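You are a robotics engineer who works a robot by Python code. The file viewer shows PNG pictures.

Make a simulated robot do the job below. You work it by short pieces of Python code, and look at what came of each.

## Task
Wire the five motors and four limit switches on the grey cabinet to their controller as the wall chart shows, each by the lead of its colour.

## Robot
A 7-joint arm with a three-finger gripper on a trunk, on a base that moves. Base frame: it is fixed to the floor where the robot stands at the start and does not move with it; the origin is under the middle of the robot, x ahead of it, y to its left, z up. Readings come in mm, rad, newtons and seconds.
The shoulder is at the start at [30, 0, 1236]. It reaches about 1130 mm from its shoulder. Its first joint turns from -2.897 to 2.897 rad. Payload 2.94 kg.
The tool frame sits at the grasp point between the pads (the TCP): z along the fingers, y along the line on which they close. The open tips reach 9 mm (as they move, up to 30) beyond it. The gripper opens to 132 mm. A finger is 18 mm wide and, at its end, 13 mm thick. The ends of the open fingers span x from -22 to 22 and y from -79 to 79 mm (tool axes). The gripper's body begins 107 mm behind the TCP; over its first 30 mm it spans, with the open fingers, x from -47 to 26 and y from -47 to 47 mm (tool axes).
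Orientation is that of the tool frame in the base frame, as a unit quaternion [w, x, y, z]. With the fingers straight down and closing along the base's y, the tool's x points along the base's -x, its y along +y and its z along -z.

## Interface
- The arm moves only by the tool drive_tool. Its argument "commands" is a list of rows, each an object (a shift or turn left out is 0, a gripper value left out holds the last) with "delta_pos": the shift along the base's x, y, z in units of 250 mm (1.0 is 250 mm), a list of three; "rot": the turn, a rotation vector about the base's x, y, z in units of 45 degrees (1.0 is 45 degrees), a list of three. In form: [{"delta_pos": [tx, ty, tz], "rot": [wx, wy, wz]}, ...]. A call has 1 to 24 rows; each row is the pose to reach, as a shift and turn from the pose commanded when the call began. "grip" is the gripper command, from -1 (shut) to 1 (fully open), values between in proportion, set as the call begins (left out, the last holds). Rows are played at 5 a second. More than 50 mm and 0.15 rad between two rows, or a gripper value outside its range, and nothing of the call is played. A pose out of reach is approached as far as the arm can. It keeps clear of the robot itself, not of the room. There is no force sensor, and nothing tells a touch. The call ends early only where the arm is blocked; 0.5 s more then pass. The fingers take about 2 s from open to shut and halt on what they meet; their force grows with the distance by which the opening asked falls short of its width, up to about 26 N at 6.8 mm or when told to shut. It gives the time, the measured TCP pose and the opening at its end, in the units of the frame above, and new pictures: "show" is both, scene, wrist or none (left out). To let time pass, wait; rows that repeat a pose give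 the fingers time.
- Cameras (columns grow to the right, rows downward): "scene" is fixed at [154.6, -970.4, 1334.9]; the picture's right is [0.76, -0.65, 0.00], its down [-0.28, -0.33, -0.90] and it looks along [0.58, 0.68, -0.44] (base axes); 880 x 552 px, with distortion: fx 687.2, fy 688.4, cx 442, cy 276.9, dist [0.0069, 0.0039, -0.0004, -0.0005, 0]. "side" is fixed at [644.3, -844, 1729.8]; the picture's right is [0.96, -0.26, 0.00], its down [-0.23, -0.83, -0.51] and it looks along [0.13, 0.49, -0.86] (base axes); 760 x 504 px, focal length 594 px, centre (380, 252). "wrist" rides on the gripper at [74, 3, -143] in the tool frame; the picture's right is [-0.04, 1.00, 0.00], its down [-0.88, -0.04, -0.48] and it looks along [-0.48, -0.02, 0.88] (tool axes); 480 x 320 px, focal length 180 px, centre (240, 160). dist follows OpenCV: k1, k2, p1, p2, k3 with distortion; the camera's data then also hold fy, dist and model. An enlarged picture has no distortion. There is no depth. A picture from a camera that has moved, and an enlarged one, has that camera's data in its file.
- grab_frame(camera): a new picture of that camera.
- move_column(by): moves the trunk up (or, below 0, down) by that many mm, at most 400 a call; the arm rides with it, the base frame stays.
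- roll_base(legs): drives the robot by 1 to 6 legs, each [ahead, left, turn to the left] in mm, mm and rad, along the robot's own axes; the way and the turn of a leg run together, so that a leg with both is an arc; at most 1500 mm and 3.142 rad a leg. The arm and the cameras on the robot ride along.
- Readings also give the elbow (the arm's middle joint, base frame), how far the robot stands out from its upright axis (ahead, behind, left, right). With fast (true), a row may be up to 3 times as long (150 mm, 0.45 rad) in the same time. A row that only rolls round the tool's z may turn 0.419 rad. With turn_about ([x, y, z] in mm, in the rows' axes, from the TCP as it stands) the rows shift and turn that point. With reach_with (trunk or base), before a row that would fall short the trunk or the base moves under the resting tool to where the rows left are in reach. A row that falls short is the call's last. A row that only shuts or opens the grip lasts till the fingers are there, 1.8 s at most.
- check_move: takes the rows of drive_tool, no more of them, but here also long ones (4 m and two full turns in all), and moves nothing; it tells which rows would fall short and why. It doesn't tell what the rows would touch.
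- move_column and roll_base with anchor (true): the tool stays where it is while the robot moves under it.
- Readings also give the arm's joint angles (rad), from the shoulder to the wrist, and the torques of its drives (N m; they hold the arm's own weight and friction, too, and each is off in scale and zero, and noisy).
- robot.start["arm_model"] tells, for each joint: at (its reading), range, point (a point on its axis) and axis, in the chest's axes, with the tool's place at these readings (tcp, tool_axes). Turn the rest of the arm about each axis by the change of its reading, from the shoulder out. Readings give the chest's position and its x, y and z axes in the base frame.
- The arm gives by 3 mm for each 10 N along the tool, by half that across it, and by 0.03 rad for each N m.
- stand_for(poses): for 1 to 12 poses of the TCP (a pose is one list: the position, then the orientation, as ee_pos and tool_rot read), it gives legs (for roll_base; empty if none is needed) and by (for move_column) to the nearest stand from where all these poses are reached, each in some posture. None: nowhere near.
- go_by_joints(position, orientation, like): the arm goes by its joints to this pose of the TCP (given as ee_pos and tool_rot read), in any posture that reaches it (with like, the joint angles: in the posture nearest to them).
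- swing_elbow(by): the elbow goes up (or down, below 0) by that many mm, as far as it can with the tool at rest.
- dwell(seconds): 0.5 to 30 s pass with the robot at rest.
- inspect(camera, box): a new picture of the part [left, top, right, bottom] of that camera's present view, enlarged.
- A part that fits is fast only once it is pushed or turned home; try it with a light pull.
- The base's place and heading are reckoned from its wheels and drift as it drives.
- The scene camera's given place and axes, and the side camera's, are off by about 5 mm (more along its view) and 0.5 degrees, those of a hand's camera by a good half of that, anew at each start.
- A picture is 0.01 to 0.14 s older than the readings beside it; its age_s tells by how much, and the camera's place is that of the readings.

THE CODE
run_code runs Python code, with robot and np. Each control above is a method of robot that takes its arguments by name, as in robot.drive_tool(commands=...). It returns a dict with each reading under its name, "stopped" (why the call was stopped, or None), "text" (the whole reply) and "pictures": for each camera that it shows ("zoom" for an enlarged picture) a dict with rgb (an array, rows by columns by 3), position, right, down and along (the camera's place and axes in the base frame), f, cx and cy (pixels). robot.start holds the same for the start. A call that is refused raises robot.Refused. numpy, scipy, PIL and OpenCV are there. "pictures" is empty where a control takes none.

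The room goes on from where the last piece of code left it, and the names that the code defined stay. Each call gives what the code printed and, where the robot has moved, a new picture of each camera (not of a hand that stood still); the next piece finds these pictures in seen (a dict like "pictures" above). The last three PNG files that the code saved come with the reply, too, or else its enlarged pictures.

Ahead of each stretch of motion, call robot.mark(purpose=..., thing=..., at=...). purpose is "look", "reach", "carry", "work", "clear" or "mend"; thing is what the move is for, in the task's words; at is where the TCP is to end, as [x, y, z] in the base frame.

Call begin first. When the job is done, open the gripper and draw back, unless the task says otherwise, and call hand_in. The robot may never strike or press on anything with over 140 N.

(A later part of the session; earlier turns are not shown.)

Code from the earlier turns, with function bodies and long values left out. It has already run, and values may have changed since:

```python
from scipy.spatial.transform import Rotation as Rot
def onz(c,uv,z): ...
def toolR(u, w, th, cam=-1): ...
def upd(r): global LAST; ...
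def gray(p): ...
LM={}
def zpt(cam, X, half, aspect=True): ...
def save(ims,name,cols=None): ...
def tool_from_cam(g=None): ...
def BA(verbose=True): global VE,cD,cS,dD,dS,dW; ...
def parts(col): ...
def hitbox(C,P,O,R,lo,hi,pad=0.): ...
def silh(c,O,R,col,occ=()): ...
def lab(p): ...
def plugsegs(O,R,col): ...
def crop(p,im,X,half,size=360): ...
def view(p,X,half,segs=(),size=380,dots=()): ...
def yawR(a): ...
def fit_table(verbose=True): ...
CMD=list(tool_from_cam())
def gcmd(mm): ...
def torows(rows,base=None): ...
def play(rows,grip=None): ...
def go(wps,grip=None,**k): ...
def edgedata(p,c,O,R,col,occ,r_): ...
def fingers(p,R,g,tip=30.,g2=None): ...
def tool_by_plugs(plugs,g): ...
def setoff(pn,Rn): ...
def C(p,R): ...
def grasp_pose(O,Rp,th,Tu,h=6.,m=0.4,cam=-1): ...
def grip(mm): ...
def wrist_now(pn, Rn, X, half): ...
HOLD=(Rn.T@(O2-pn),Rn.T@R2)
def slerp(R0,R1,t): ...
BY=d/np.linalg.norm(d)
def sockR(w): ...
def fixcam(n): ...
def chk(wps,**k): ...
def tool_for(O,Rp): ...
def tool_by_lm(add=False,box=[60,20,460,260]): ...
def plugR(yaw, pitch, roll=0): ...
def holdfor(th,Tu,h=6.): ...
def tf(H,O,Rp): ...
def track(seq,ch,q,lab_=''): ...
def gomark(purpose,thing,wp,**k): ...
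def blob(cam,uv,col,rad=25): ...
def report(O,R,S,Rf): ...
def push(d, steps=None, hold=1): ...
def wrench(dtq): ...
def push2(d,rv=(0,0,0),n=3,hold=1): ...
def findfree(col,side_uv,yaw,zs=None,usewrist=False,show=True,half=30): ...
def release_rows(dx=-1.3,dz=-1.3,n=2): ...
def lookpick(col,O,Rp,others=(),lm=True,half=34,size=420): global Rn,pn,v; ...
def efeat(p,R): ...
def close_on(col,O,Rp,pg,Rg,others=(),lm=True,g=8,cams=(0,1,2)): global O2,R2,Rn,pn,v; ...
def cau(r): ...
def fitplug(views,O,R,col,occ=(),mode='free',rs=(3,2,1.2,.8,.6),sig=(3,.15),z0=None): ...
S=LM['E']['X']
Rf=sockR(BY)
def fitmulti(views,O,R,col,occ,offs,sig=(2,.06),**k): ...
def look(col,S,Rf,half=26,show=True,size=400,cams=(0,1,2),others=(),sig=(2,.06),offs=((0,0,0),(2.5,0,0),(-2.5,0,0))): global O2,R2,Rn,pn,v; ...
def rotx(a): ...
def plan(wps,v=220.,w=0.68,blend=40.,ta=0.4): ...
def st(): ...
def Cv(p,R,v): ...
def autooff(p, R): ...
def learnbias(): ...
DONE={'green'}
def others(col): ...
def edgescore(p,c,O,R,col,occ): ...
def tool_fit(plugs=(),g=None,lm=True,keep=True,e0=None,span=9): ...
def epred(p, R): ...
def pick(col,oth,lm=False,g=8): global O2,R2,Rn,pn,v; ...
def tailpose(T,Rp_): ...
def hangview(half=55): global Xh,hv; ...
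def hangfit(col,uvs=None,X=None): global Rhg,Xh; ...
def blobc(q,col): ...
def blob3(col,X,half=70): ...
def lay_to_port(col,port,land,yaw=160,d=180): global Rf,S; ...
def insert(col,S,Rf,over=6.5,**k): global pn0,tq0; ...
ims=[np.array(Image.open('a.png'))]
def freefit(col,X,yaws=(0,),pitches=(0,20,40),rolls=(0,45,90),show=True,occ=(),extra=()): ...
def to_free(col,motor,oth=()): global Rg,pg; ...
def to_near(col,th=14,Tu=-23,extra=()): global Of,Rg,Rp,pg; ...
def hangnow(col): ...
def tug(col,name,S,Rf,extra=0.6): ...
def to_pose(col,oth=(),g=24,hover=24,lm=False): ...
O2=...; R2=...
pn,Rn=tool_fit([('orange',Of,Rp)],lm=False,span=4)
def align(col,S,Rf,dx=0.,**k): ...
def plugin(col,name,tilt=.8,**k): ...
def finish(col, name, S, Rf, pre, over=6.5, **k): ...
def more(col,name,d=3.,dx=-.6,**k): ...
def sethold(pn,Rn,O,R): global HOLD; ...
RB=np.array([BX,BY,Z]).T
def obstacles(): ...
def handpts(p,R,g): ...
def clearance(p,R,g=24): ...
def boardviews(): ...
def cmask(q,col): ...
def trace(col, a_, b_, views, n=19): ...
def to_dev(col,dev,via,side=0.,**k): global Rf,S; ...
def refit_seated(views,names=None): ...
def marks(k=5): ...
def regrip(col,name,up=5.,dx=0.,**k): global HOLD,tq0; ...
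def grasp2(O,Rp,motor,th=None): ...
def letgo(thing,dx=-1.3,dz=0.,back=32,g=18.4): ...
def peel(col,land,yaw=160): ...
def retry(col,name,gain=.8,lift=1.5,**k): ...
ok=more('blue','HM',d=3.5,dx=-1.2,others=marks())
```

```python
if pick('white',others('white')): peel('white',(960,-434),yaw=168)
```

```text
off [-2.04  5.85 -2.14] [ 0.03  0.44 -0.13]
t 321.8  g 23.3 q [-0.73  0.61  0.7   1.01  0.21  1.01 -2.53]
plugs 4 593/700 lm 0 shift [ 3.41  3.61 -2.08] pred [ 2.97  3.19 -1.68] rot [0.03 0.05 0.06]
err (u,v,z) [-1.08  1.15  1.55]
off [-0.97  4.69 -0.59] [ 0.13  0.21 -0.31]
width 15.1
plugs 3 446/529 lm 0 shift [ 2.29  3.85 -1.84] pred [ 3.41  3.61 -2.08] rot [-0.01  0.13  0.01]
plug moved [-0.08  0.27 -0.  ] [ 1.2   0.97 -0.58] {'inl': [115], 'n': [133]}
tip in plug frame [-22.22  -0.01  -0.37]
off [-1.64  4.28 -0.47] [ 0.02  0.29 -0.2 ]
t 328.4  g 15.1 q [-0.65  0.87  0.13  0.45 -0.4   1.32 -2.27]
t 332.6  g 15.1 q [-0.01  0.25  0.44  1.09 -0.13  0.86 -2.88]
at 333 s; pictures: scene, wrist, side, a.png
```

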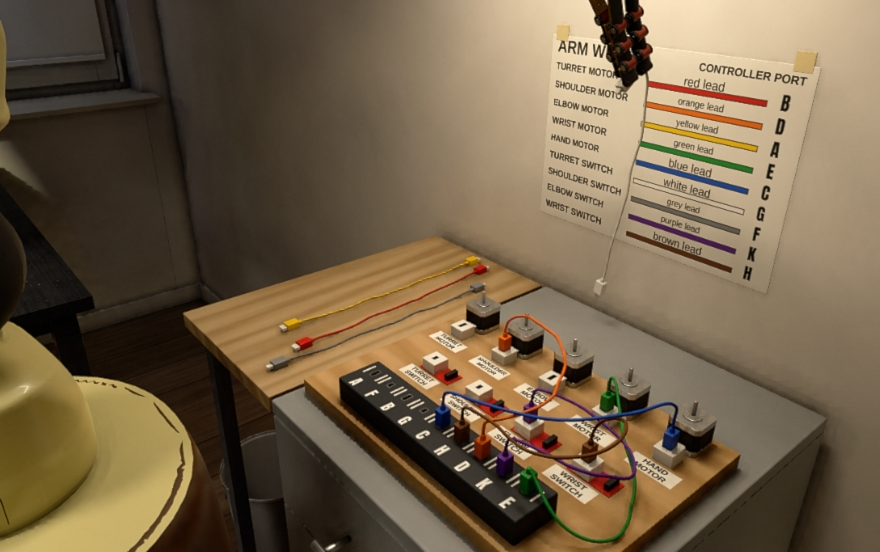

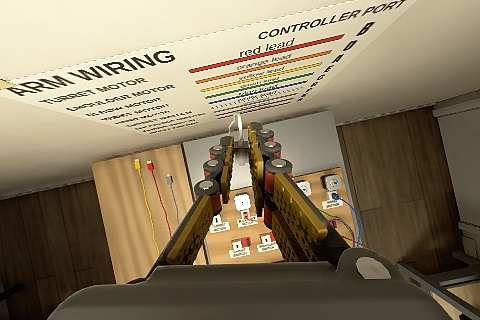

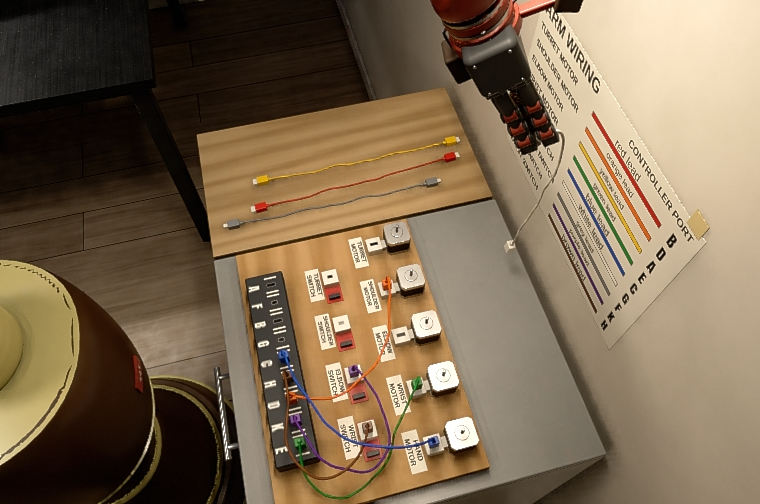

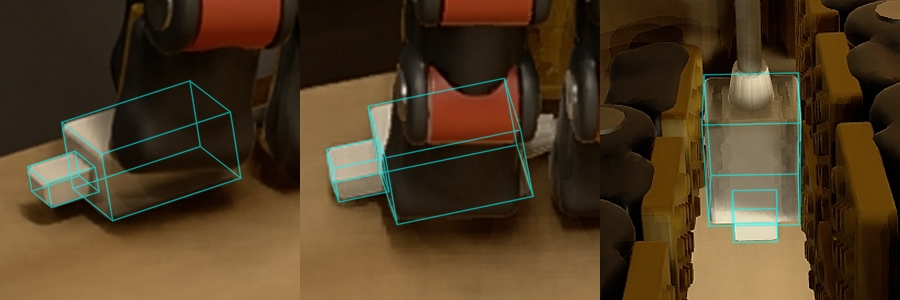

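```python
hangfit('white',[(600,286),(509,245)])
```

```text
score 0.2 front [1008.58 -392.57  836.48] u [ 0.37  0.02 -0.93] flat-face azimuth [(0.2, 179), (0.18, 90), (0.12, 129), (0.12, 47), (0.04, 90)]
at 336 s; pictures: a.png
```

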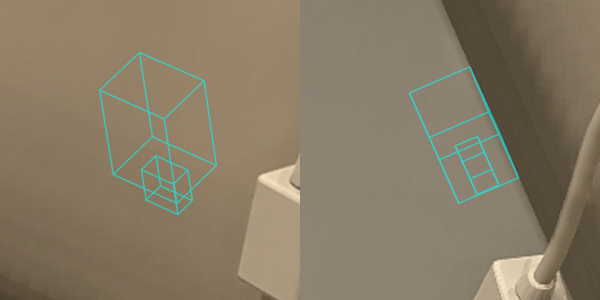

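```python
p,R=tool_from_cam();t0=p+R@HOLD[0]-29*(R@HOLD[1])[:,0];Xe=t0+[44,0,-348];print(t0,Xe)
vs=[zpt('scene',Xe,45),zpt('side',Xe,45)]
save([view(q,Xe,40,(),400,dots=[Xe]) for q in vs],'b')
hangfit('white',X=Xe)
```

```text
[ 957.62 -435.34 1187.31] [1001.62 -435.34  839.31]
score 0.53 front [1002.46 -429.3   826.84] u [-0.04  0.05 -1.  ] flat-face azimuth [(0.53, 173), (0.52, 173), (0.52, 173), (0.52, 173), (0.43, 82)]
at 337 s; pictures: b.png, a.png
```

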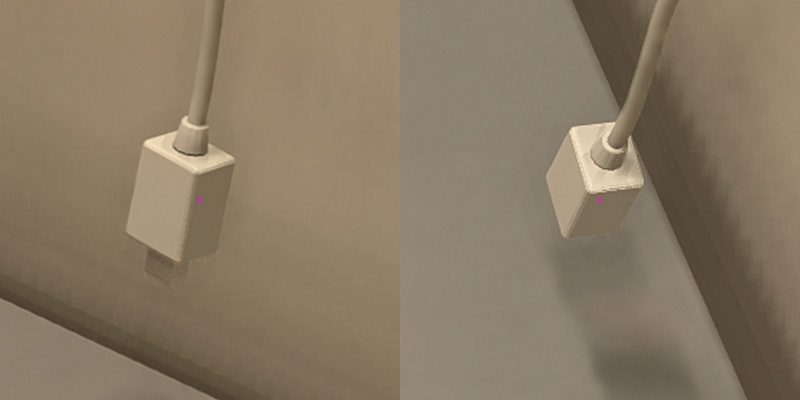

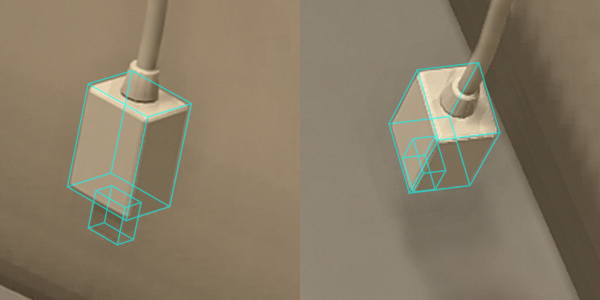

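```python
Xh[1]=-433
lay_to_port('white','G',(1000,-440),yaw=168,d=181)
```

```text
t 342.8  g 15.1 q [-0.52  0.22  1.27  1.22 -0.96  1.51 -0.37]
plugs 0 0/0 lm 14 shift [ 0.08  4.67 -2.13] pred [ 0.45  3.5  -2.63] rot [-0.03  0.2  -0.08]
in-hand change [ 0.92 -0.06 -0.62] [-0.29 -1.44 -0.35] {'inl': [107, 94, 124], 'n': [132, 120, 131]} tip [-23.13   0.11   0.84]
nose tip off [-2.39  0.19 15.35] front face [-2.42 -0.05 23.35] rot [ 1.73 -0.22  0.17]
at 343 s; pictures: scene, wrist, side, a.png
```

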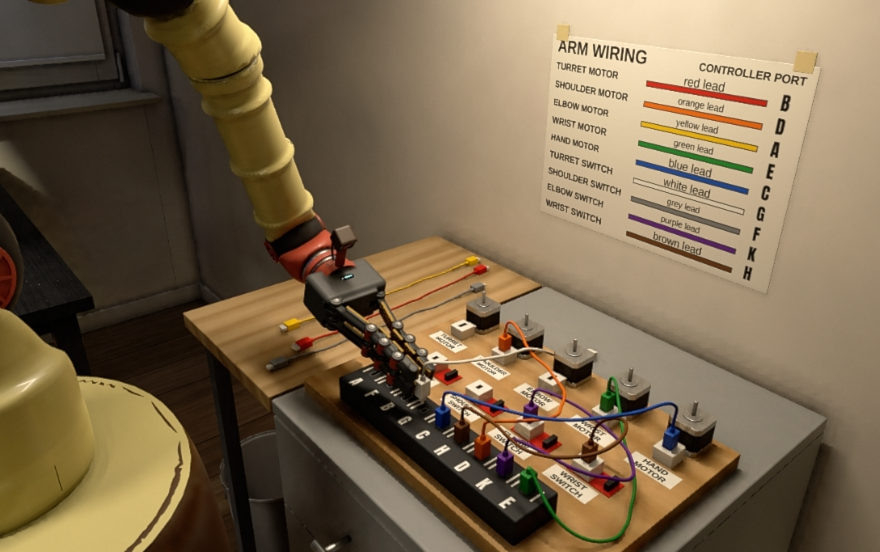

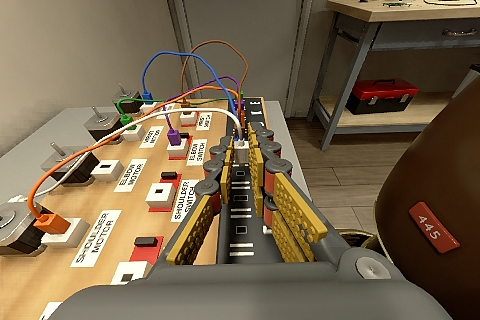

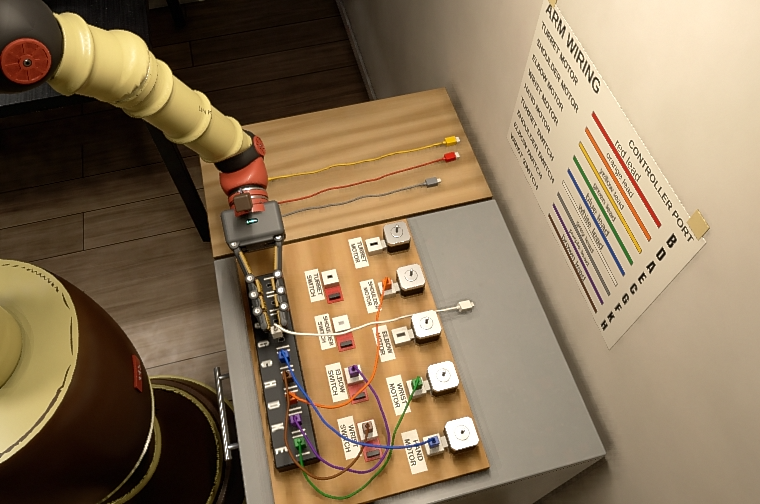

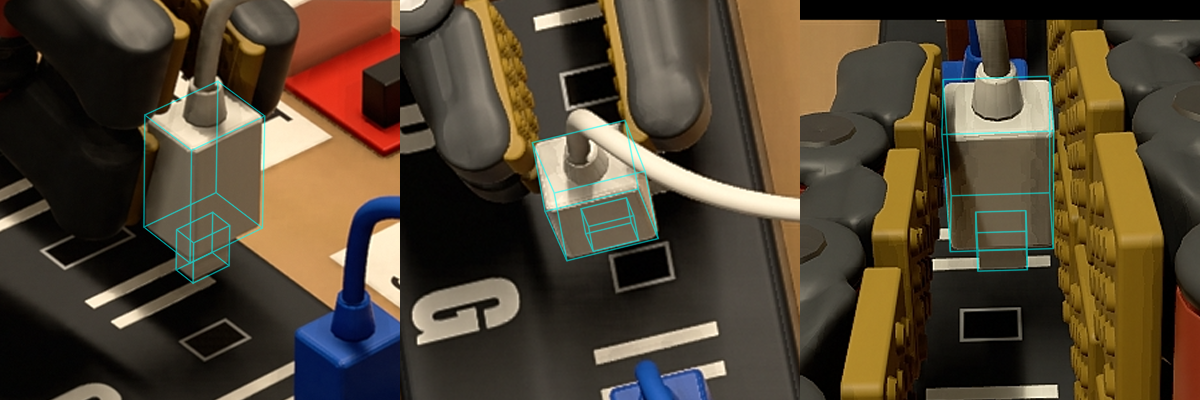

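```python
ok=plugin('white','G',tilt=1.2);print(ok)
```

```text
off [-5.22  4.93 -2.82] [ 0.29  0.16 -0.12]
t 343.9  g 15.1 q [-0.52  0.26  1.27  1.2  -0.97  1.51 -0.35]
plugs 0 0/0 lm 15 shift [ 1.7   4.56 -2.39] pred [ 0.16  4.39 -2.25] rot [ 0.03  0.17 -0.09]
in-hand change [ 0.06  0.09 -0.07] [ 0.52  0.24 -0.34] {'inl': [119, 88, 123], 'n': [132, 121, 135]} tip [-23.19   0.08   0.81]
nose tip off [ 0.93 -0.49  4.06] front face [ 0.86 -0.65 12.06] rot [-0.07 -0.42 -0.27]
plugs 0 0/0 lm 16 shift [ 0.53  3.19 -2.55] pred [ 0.19  4.26 -2.31] rot [ 0.03  0.19 -0.09]
in-hand change [ 0.09 -0.07 -0.05] [ 0.45  0.27 -0.84] {'inl': [100, 106, 104], 'n': [108, 121, 112]} tip [-23.28  -0.02   0.74]
nose tip off [ 0.05 -0.35 -2.73] front face [-0.09 -0.36  5.26] rot [ 0.04 -0.97 -0.76]
force [0.04 0.1  5.37]
plugs 0 0/0 lm 16 shift [ 0.11  4.13 -2.37] pred [ 0.45  3.43 -2.5 ] rot [-0.02  0.17 -0.16]
in-hand change [-0.69  0.04 -0.34] [ 0.61  1.04 -0.55] {'inl': [93, 104, 99], 'n': [104, 121, 104]} tip [-22.52  -0.     0.74]
nose tip off [ 0.31 -0.43 -7.97] front face [ 0.24 -0.35  0.03] rot [-0.57 -0.51 -0.83]
force [-3.26  1.26 23.83] hand moved [ -0.38   0.99 -13.05]
plugs 0 0/0 lm 16 shift [ 0.35  4.1  -1.75] pred [ 0.44  3.44 -2.5 ] rot [-0.03  0.19 -0.06]
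in-hand change [-0.81  0.03 -0.26] [ 1.    0.95 -0.62] {'inl': [92, 101, 97], 'n': [102, 120, 109]} tip [-22.39  -0.02   0.7 ]
nose tip off [ 0.32 -0.29 -8.  ] front face [ 0.27 -0.27  0.  ] rot [-0.15 -0.34 -1.41]
pull [-1.01  0.4   2.63]
True
at 347 s; pictures: scene, wrist, side, a.png
```

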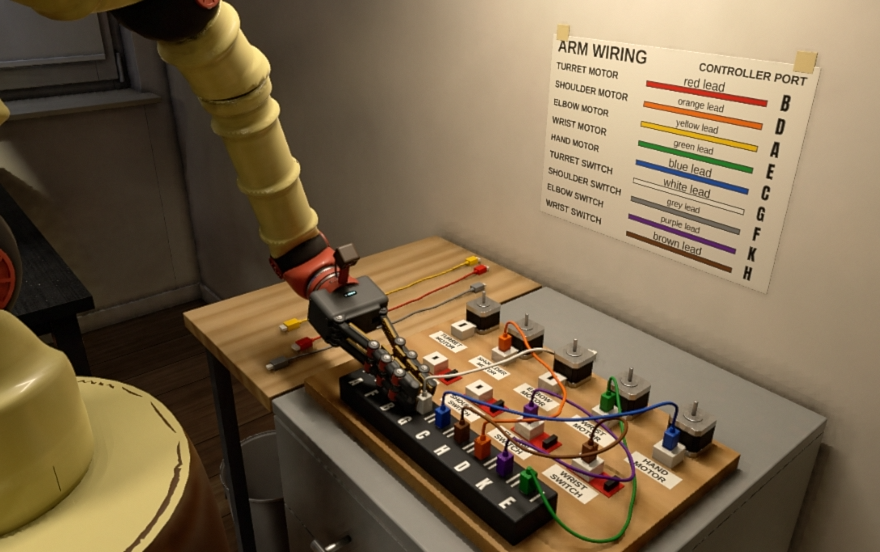

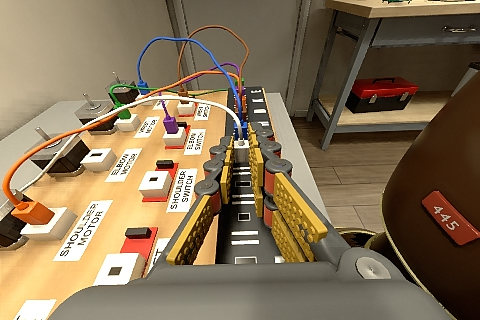

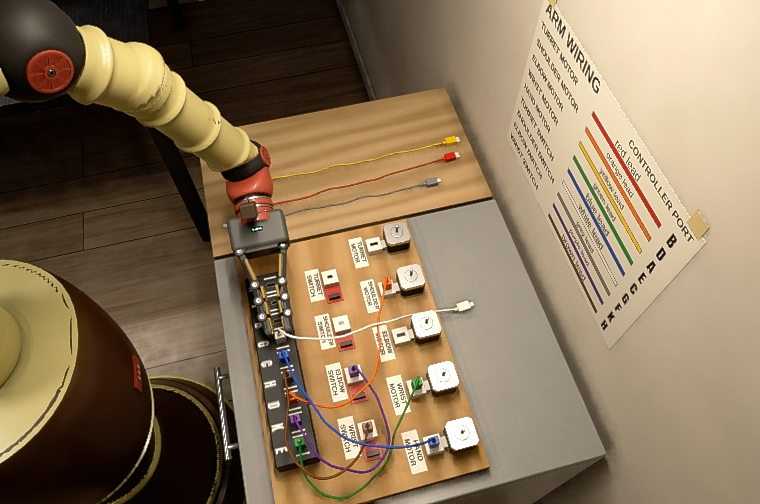

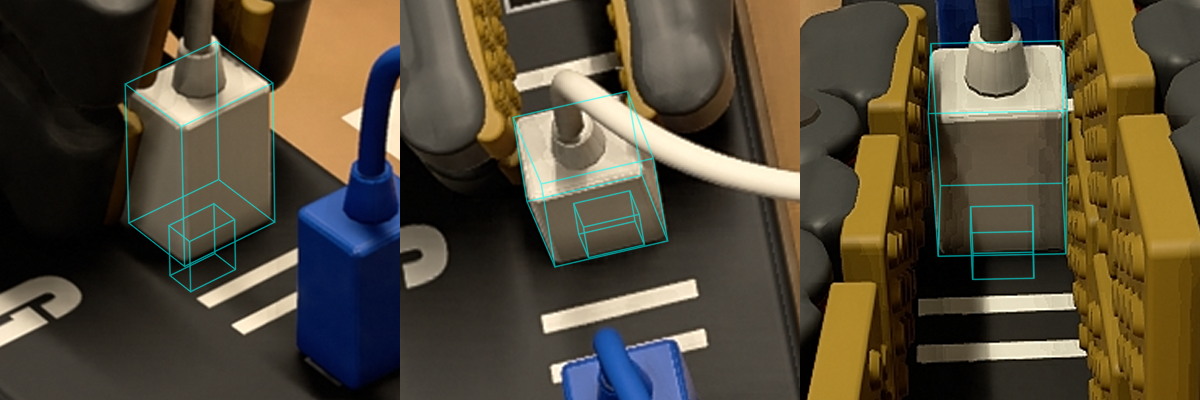

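```python
Of,Rp=freefit('white',onz(fixcam('side'),(464,305),786),yaws=(10,),pitches=(0,15,30),rolls=(0,90))
pg,Rg=grasp2(Of,Rp,False)
ims=[]
for n in ['G','C','H','D','K','E']:
    X=LM[n]['X']+[0,0,6];q=zpt('scene',X,20);ims.append(view(q,X,20,(),330))
save(ims,'c',cols=3)
```

```text
0.51 [ 913.16 -453.    776.75] [  3.06   3.68 101.86] {'inl': [60, 109], 'n': [148, 182]}
0.49 [ 913.55 -453.54  778.09] [  0.76  -2.04 101.79] {'inl': [52, 113], 'n': [152, 186]}
0.44 [ 914.76 -453.05  777.29] [ -2.99 -12.25 102.51] {'inl': [41, 114], 'n': [166, 188]}
lowest corner 768.3
Traceback (most recent call last):
  File "code113", line 2, in <module>
    pg,Rg=grasp2(Of,Rp,False)
          ~~~~~~^^^^^^^^^^^^^
  File "code92", line 8, in grasp2
    while min((O+Tu*u+Tw*w+R@np.array(c))[2] for c in((22,7.5,0),(22,14,-1),(9,-7.5,0),(9,-14,-1)))<774.4: Tw+=.05
          ~~~^^^^^^^^^^^^^^^^^^^^^^^^^^^^^^^^^^^^^^^^^^^^^^^^^^^^^^^^^^^^^^^^^^^^^^^^^^^^^^^^^^^^^^
  File "code92", line 8, in <genexpr>
    while min((O+Tu*u+Tw*w+R@np.array(c))[2] for c in((22,7.5,0),(22,14,-1),(9,-7.5,0),(9,-14,-1)))<774.4: Tw+=.05
                             ~~~~~~~~^^^
<run_path>.BrokenOff: this piece has run for an hour
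at 347 s; pictures: b.png
```

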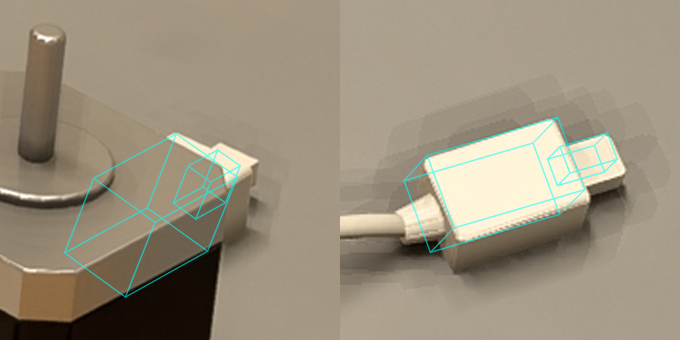

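```python
def grasp2(O,Rp,motor,th=None):
    u,w=Rp[:,0],Rp[:,2];pt=np.degrees(np.arcsin(-u[2]));th=th or min(45 if motor else 50,34+.7*max(pt,0))
    assert w[2]>.6,'plug not flat'
    for _ in range(12):
        Tu=-11.8-(th-34)/11*(3.7 if motor else 1.6)
        R=toolR(u,w,th);Tw=12.5+(Tu+3.2)*np.tan(np.radians(th));Tw=max(Tw,2 if motor else 0.5) if pt>5 else -9
        for _k in range(800):
            if min((O+Tu*u+Tw*w+R@np.array(c))[2] for c in((22,7.5,0),(22,14,-1),(9,-7.5,0),(9,-14,-1)))>=774.4: break
            Tw+=.05
        p=O+Tu*u+Tw*w-R[:,2]*30;cl=clearance(p,R)
        if cl>4 or th<36: break
        th-=2
    print('pitch',round(pt),'theta',round(th),'T',round(Tu,1),round(Tw,1),'clearance',round(cl,1));return p,R
Of,Rp=freefit('white',onz(fixcam('side'),(464,305.5),781),yaws=(0,),pitches=(0,8),rolls=(0,))
ims=[]
for n in ['G','C','H','D','K','E']:
    X=LM[n]['X']+[0,0,6];q=zpt('scene',X,20);ims.append(view(q,X,20,(),330))
save(ims,'c',cols=3)
```

```text
0.41 [ 914.42 -453.83  778.13] [ 0.46  1.04 20.31] {'inl': [64, 79], 'n': [165, 188]}
0.37 [ 914.37 -453.21  777.22] [ 3.58  5.18 20.64] {'inl': [56, 71], 'n': [159, 183]}
lowest corner 770.0
at 347 s; pictures: b.png, c.png
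```

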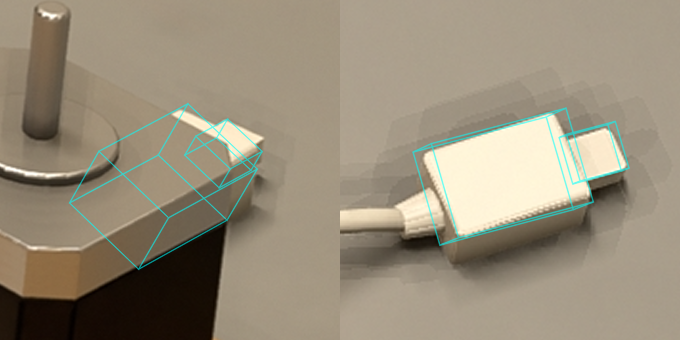

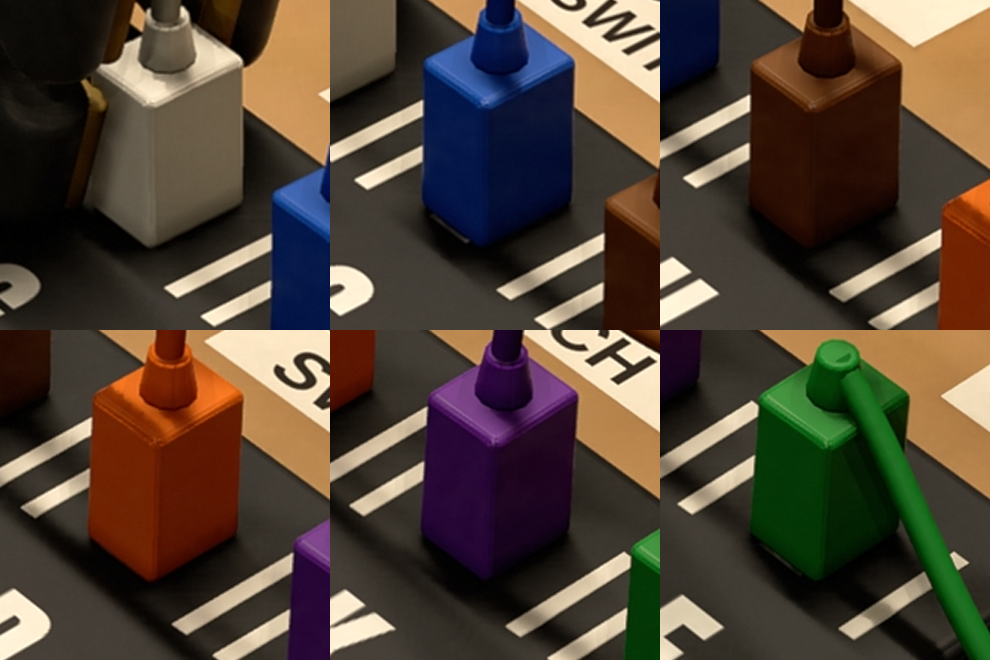

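```python
X=onz(fixcam('side'),(464,305.5),781);vs=[zpt('scene',X,35),zpt('side',X,35)]
occ=obstacles();print(len(occ),occ[0])
occ=[(c,RB,lo,hi) for c,lo,hi in obstacles()]
best=[]
for dy in(-3,0,3):
  for yw in (-4,2):
    R=plugR(yw,0);O=X+10*R[:,0]+[0,dy,0];O[2]=780.5
    O,R,info=fitplug(vs,O,R,'white',occ,mode='flat',sig=(6,.3),rs=(4,3,2,1.2,.8,.6),z0=780.5);best.append((sum(info['inl'])/sum(info['n']),O,R,info))
best.sort(key=lambda b:-b[0])
for b in best[:4]: print(round(b[0],2),b[1],Rot.from_matrix(b[2]).as_euler('ZYX',degrees=True),b[3])
_,Of,Rp,_=best[0]
O_,R_,info=fitplug(vs,Of,Rp,'white',occ,sig=(1,.05),rs=(1.2,.8,.6));print(O_,Rot.from_matrix(R_).as_euler('ZYX',degrees=True),info)
save([view(q,X,26,plugsegs(Of,Rp,'white'),400) for q in vs],'b')
pg,Rg=grasp2(Of,Rp,False);print(pg)
```

```text
11 (array([ 823.06, -310.65,  816.06]), (-21.2, -21.2, -18), (21.2, 21.2, 22))
0.59 [ 913.21 -456.21  780.49] [ 2.7   0.02 -0.  ] {'inl': [26, 110], 'n': [47, 183]}
0.58 [ 913.2  -456.2   780.49] [ 2.78  0.01 -0.  ] {'inl': [23, 110], 'n': [47, 183]}
0.58 [ 913.2  -456.2   780.49] [ 2.74  0.01 -0.  ] {'inl': [23, 110], 'n': [47, 183]}
0.58 [ 913.2  -456.21  780.49] [ 2.73  0.01 -0.  ] {'inl': [23, 110], 'n': [47, 183]}
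[ 913.19 -456.14  780.38] [3.22 1.33 0.14] {'inl': [28, 109], 'n': [46, 182]}
pitch 0 theta 34 T -11.8 6.2 clearance 7.9
[ 884.66 -457.56  811.62]
at 347 s; pictures: b.png
```

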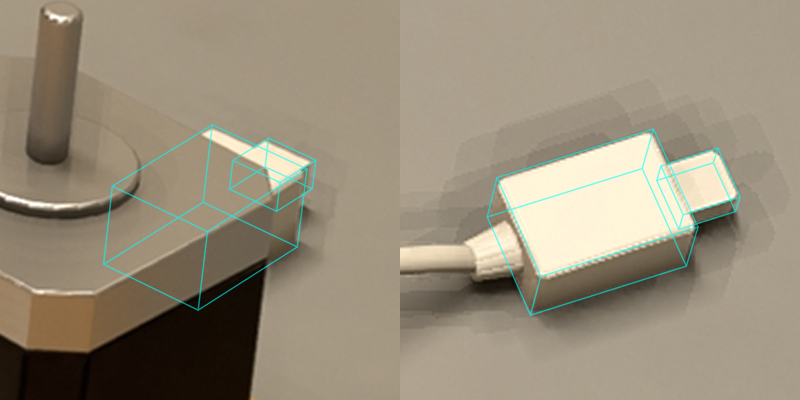

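```python
pg,Rg=grasp_pose(Of,Rp,18,-22.5,m=0.0);print(pg,clearance(pg,Rg))
H0=HOLD;HOLD=(Rg.T@(Of-pg),Rg.T@Rp);pe,Re=tool_for(LM['TS']['X'],sockR(BY));HOLD=H0
print(pe,'clearance at TS',clearance(pe,Re,15))
r=robot.stand_for(poses=[[*map(float,pe),*map(float,np.roll(Rot.from_matrix(Re).as_quat(),1))]]);print(r['text'][:300])
letgo('white lead',dx=0,dz=0,g=20)
to_pose('white')
```

```text
[ 881.47 -457.71  809.82] 5.12260778819045
[ 690.04 -323.49  847.83] clearance at TS 19.578766263933403
legs: []
by: 0.0
t 354.5  g 24.1 q [ 0.08  0.28  1.13  0.9   0.07  0.51 -0.19]
plugs 1 145/170 lm 0 shift [ 0.3  -0.23 -2.83] pred [ 1.29  1.1  -2.47] rot [-0.01  0.01 -0.01]
err (u,v,w) [-0.69 -1.2   0.04]
at 355 s; pictures: scene, wrist, side, a.png
```

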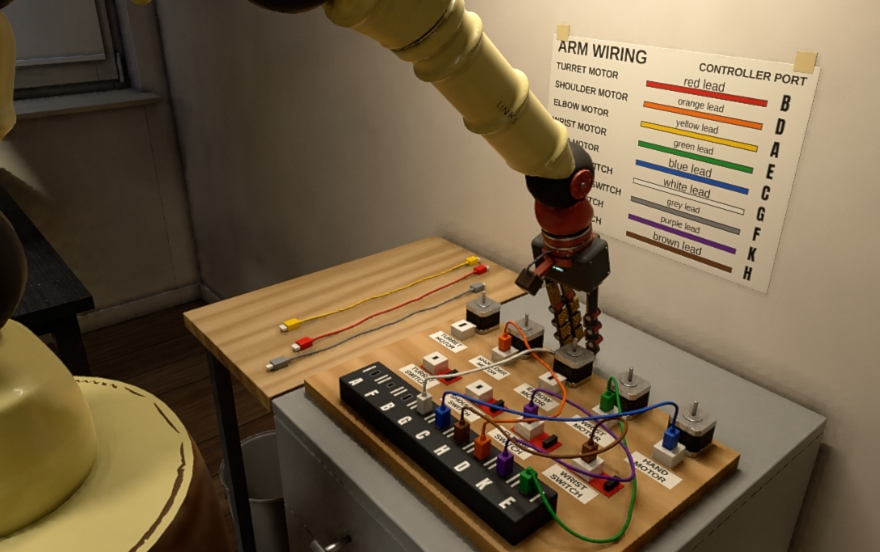

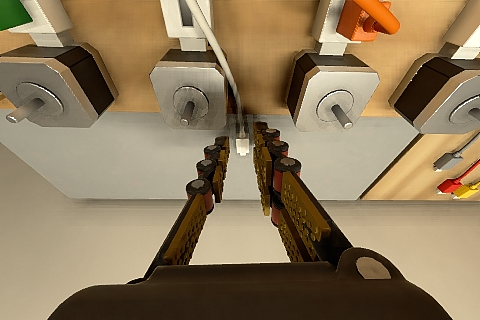

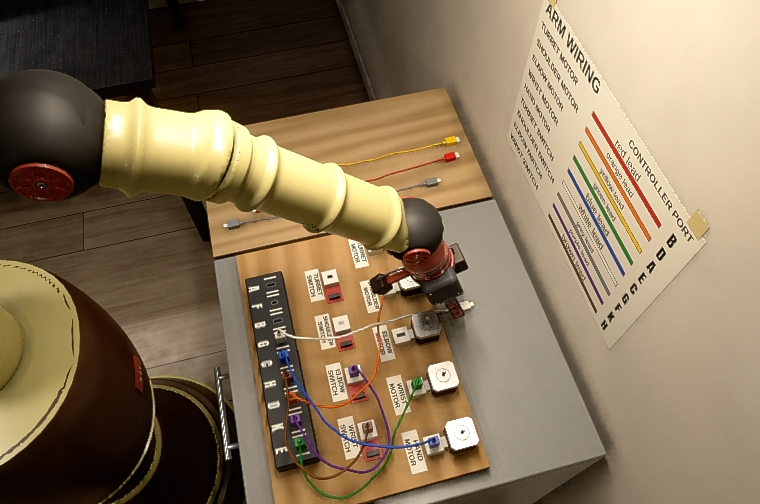

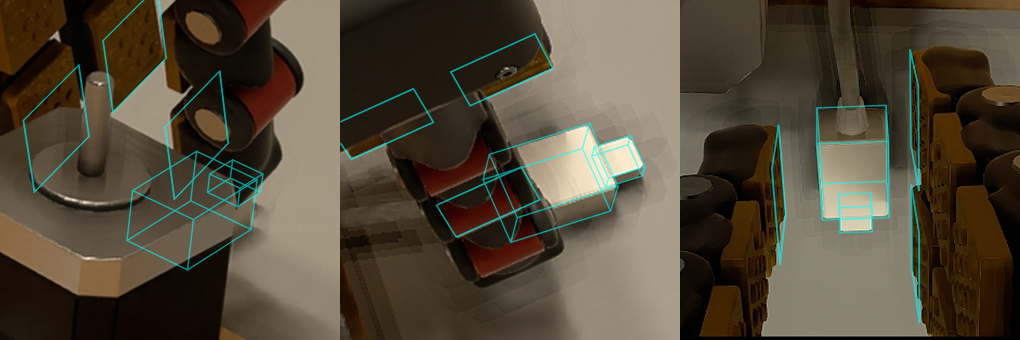

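```python
ok=pick('white',[]);print(ok)
```

```text
off [-2.6   0.04 -2.96] [-0.14 -0.02  0.09]
t 356.1  g 24.1 q [ 0.08  0.34  1.13  0.87  0.08  0.49 -0.18]
plugs 1 150/167 lm 0 shift [ 0.1  -0.03 -3.33] pred [ 0.3  -0.23 -2.83] rot [ 0.    0.01 -0.01]
err (u,v,z) [-0.8   0.39  1.28]
off [-3.42  0.39 -1.67] [ 0.02 -0.29 -0.29]
width 15.3
plugs 0 0/0 lm 0 shift [ 0.1  -0.03 -3.33] pred [ 0.1  -0.03 -3.33] rot [0. 0. 0.]
plug moved [-1.33 -0.92 -0.  ] [-0.12  1.01 -0.05] {'inl': [119], 'n': [133]}
tip in plug frame [-21.16  -0.05   0.1 ]
off [-3.32 -0.5  -1.97] [-0.08 -0.18 -0.32]
True
at 357 s; pictures: scene, wrist, side, a.png
```

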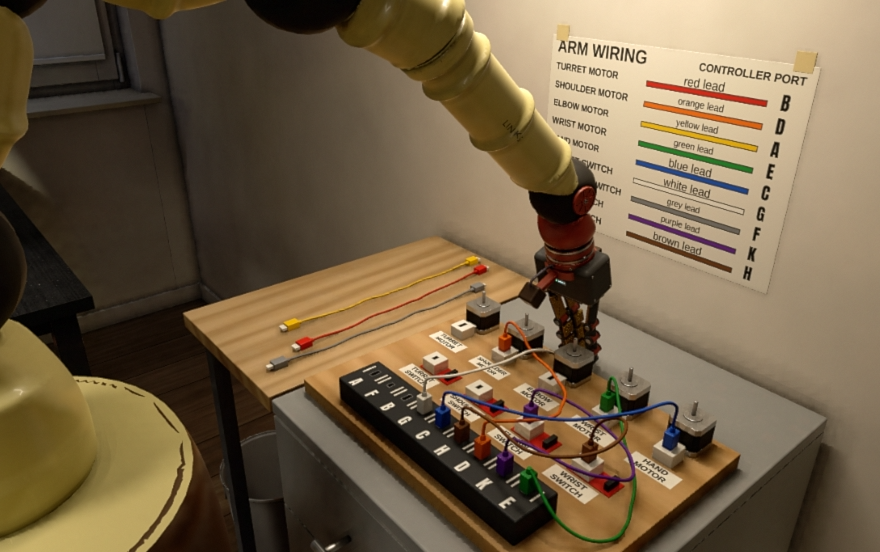

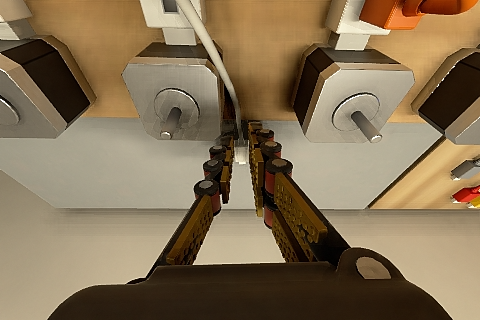

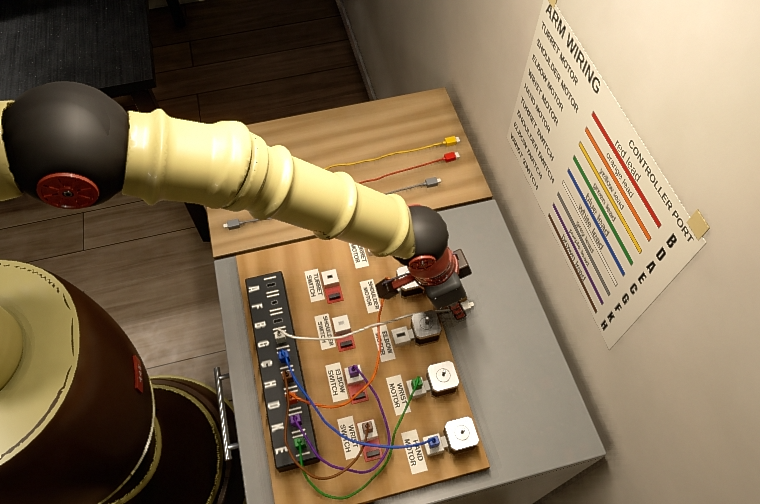

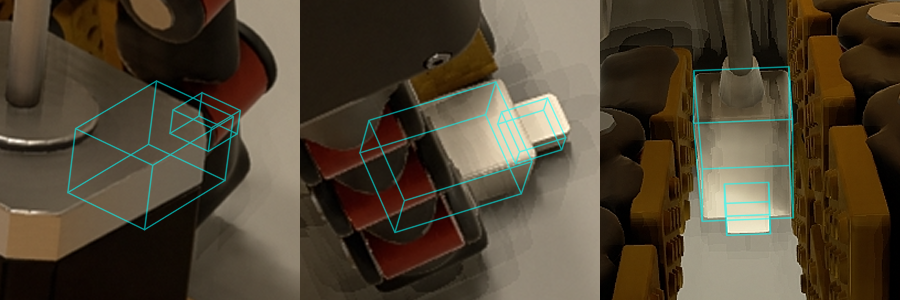

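```python
to_dev('white','TS',[((878,-456,905),.04),((795,-470,1020),.5),((705,-425,990),.93)],others=marks())
```

```text
t 364.0  g 15.3 q [-0.57  0.62  0.92  1.   -0.9   1.6  -0.49]
plugs 5 551/925 lm 22 shift [ 0.99  3.86 -1.72] pred [ 0.79  3.31 -2.16] rot [ 0.08  0.25 -0.19]
in-hand change [ 1.22 -0.26 -0.89] [ 0.14 -1.12 -0.11] {'inl': [116, 85, 111], 'n': [145, 132, 135]} tip [-22.36   0.17   1.43]
nose tip off [-1.28 -0.2  17.73] front face [-1.26 -0.39 25.73] rot [ 1.31  0.09 -0.3 ]
at 364 s; pictures: scene, wrist, side, a.png
```

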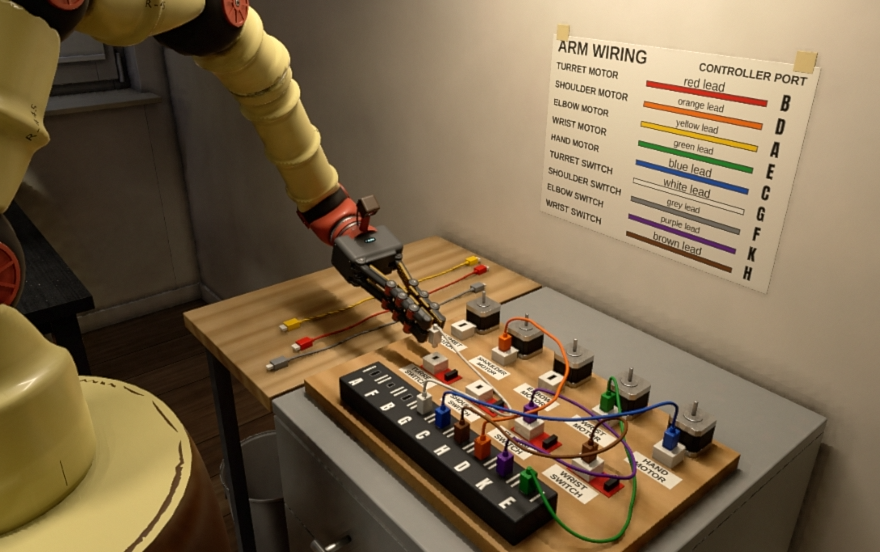

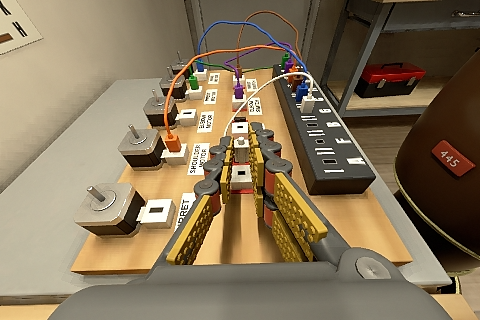

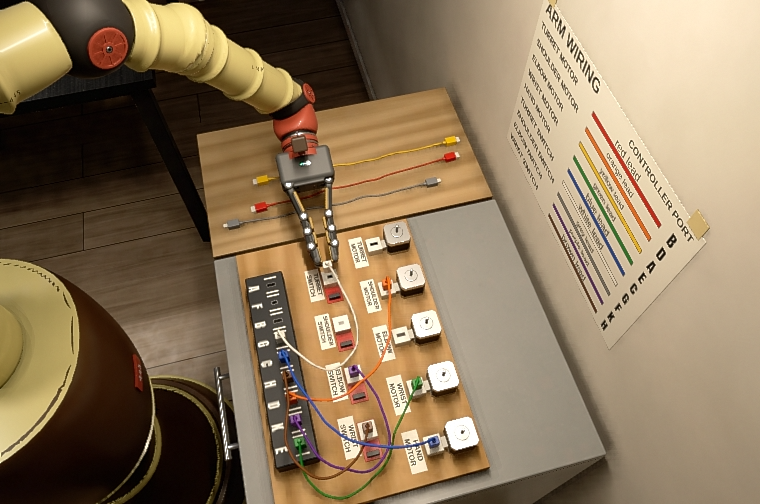

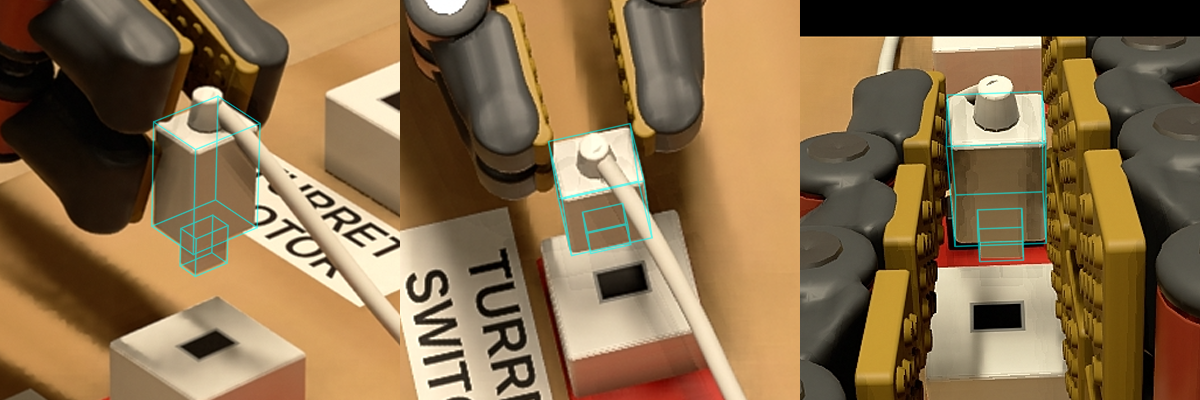

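```python
ok=plugin('white','TS',tilt=1.2,others=marks()[1:]);print(ok)
```

```text
off [-3.76  4.88 -0.59] [ 0.2   0.23 -0.16]
t 365.5  g 15.3 q [-0.57  0.66  0.91  0.98 -0.9   1.59 -0.48]
plugs 4 400/727 lm 21 shift [ 1.93  3.76 -1.55] pred [ 0.99  3.85 -1.73] rot [-0.05  0.13 -0.07]
in-hand change [ 0.19  0.08 -0.25] [-0.3  -0.11 -0.2 ] {'inl': [129, 71, 137], 'n': [153, 124, 142]} tip [-22.55   0.04   1.72]
nose tip off [ 0.55 -0.09  0.07] front face [ 0.54 -0.29  8.07] rot [ 0.21 -0.03  0.11]
plugs 4 392/727 lm 21 shift [ 1.94  3.75 -1.55] pred [ 1.69  3.78 -1.59] rot [-0.05  0.13 -0.07]
in-hand change [ 0.18  0.09 -0.26] [-0.2  -0.05 -0.14] {'inl': [133, 71, 137], 'n': [153, 122, 142]} tip [-22.54   0.05   1.71]
nose tip off [ 0.53 -0.11  0.08] front face [ 0.53 -0.3   8.08] rot [1.35 0.01 0.  ]
CHECK
False
at 366 s; pictures: scene, wrist, side, a.png
```

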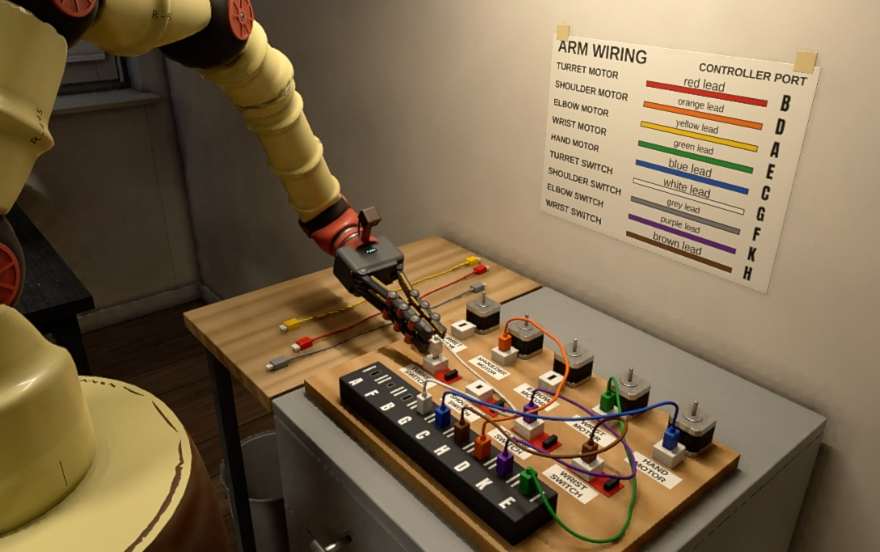

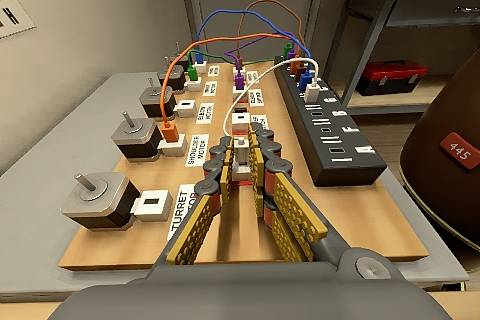

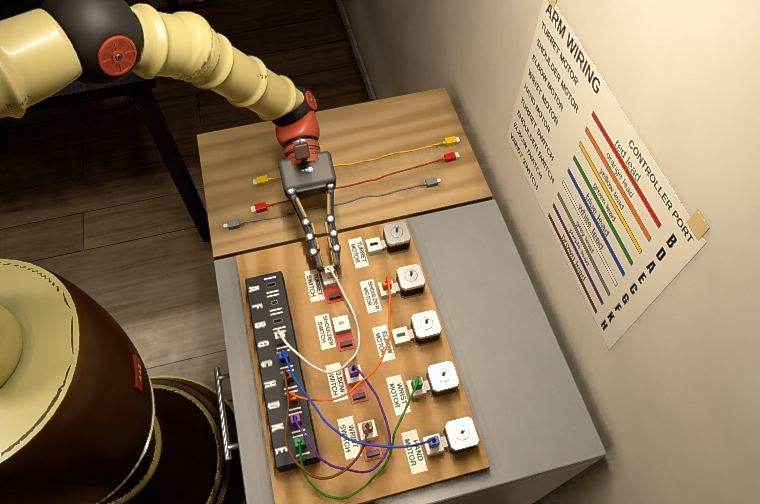

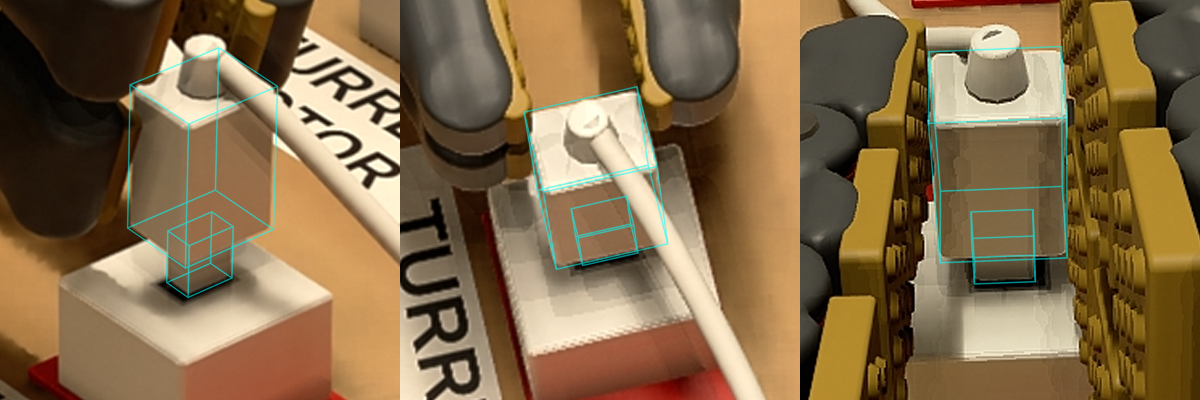

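```python
k=dict(others=marks()[1:]);col='white'
sethold(pn,Rn,O2,R2);e=O2+8*R2[:,0]-S
robot.mark(purpose='work',thing='white lead',at=[float(a) for a in pn-[0,0,8]])
tq0=np.array(LAST['joint torques']);pn0=pn.copy();p0,R0=CMD;l=np.array([-e[0],-e[1],0])*.7
play([(p0+l-[0,0,d],R0) for d in(0.3,1.6,3.6)])
look(col,S,Rf,offs=[(0,0,0)],**k);e2=O2+8*R2[:,0]-S;print('force',wrench(np.array(LAST['joint torques'])-tq0))
if e2[2]<-.8 and np.abs(e2[:2]).max()<1.1: ok=finish(col,'TS',S,Rf,3.6,over=5.5,**k);print(ok)
```

```text
plugs 4 386/728 lm 21 shift [ 0.9   3.59 -2.53] pred [ 1.7   3.78 -1.59] rot [-0.02  0.16 -0.17]
in-hand change [ 0.08 -0.07  0.01] [-0.19  0.03 -0.28] {'inl': [112, 73, 118], 'n': [131, 125, 125]} tip [-22.62   0.06   1.68]
nose tip off [-0.38 -0.1  -1.8 ] front face [-0.41 -0.26  6.19] rot [ 1.15 -0.24  0.12]
force [0.27 0.47 4.03]
plugs 4 395/731 lm 23 shift [ 0.43  3.8  -1.79] pred [ 1.77  3.77 -1.58] rot [ 0.09  0.25 -0.18]
in-hand change [-0.51 -0.15 -0.17] [-0.7   0.8  -0.65] {'inl': [69, 75, 109], 'n': [115, 126, 112]} tip [-22.06  -0.01   1.57]
nose tip off [ 0.15  0.28 -8.02] front face [ 0.06  0.21 -0.02] rot [ 0.51 -0.64  0.59]
force [ 0.29 -0.78  9.88]
plugs 0 0/0 lm 23 shift [ 1.53  3.26 -2.27] pred [ 1.76  3.77 -1.58] rot [ 0.1   0.12 -0.29]
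in-hand change [-0.57 -0.23 -0.05] [-0.44  0.47 -0.91] {'inl': [70, 76, 101], 'n': [114, 130, 115]} tip [-21.98  -0.02   1.57]
nose tip off [ 0.35  0.43 -7.97] front face [0.21 0.27 0.02] rot [ 1.11 -0.97  0.31]
pull [-2.01  2.   -1.64]
True
at 368 s; pictures: scene, wrist, side, a.png
```

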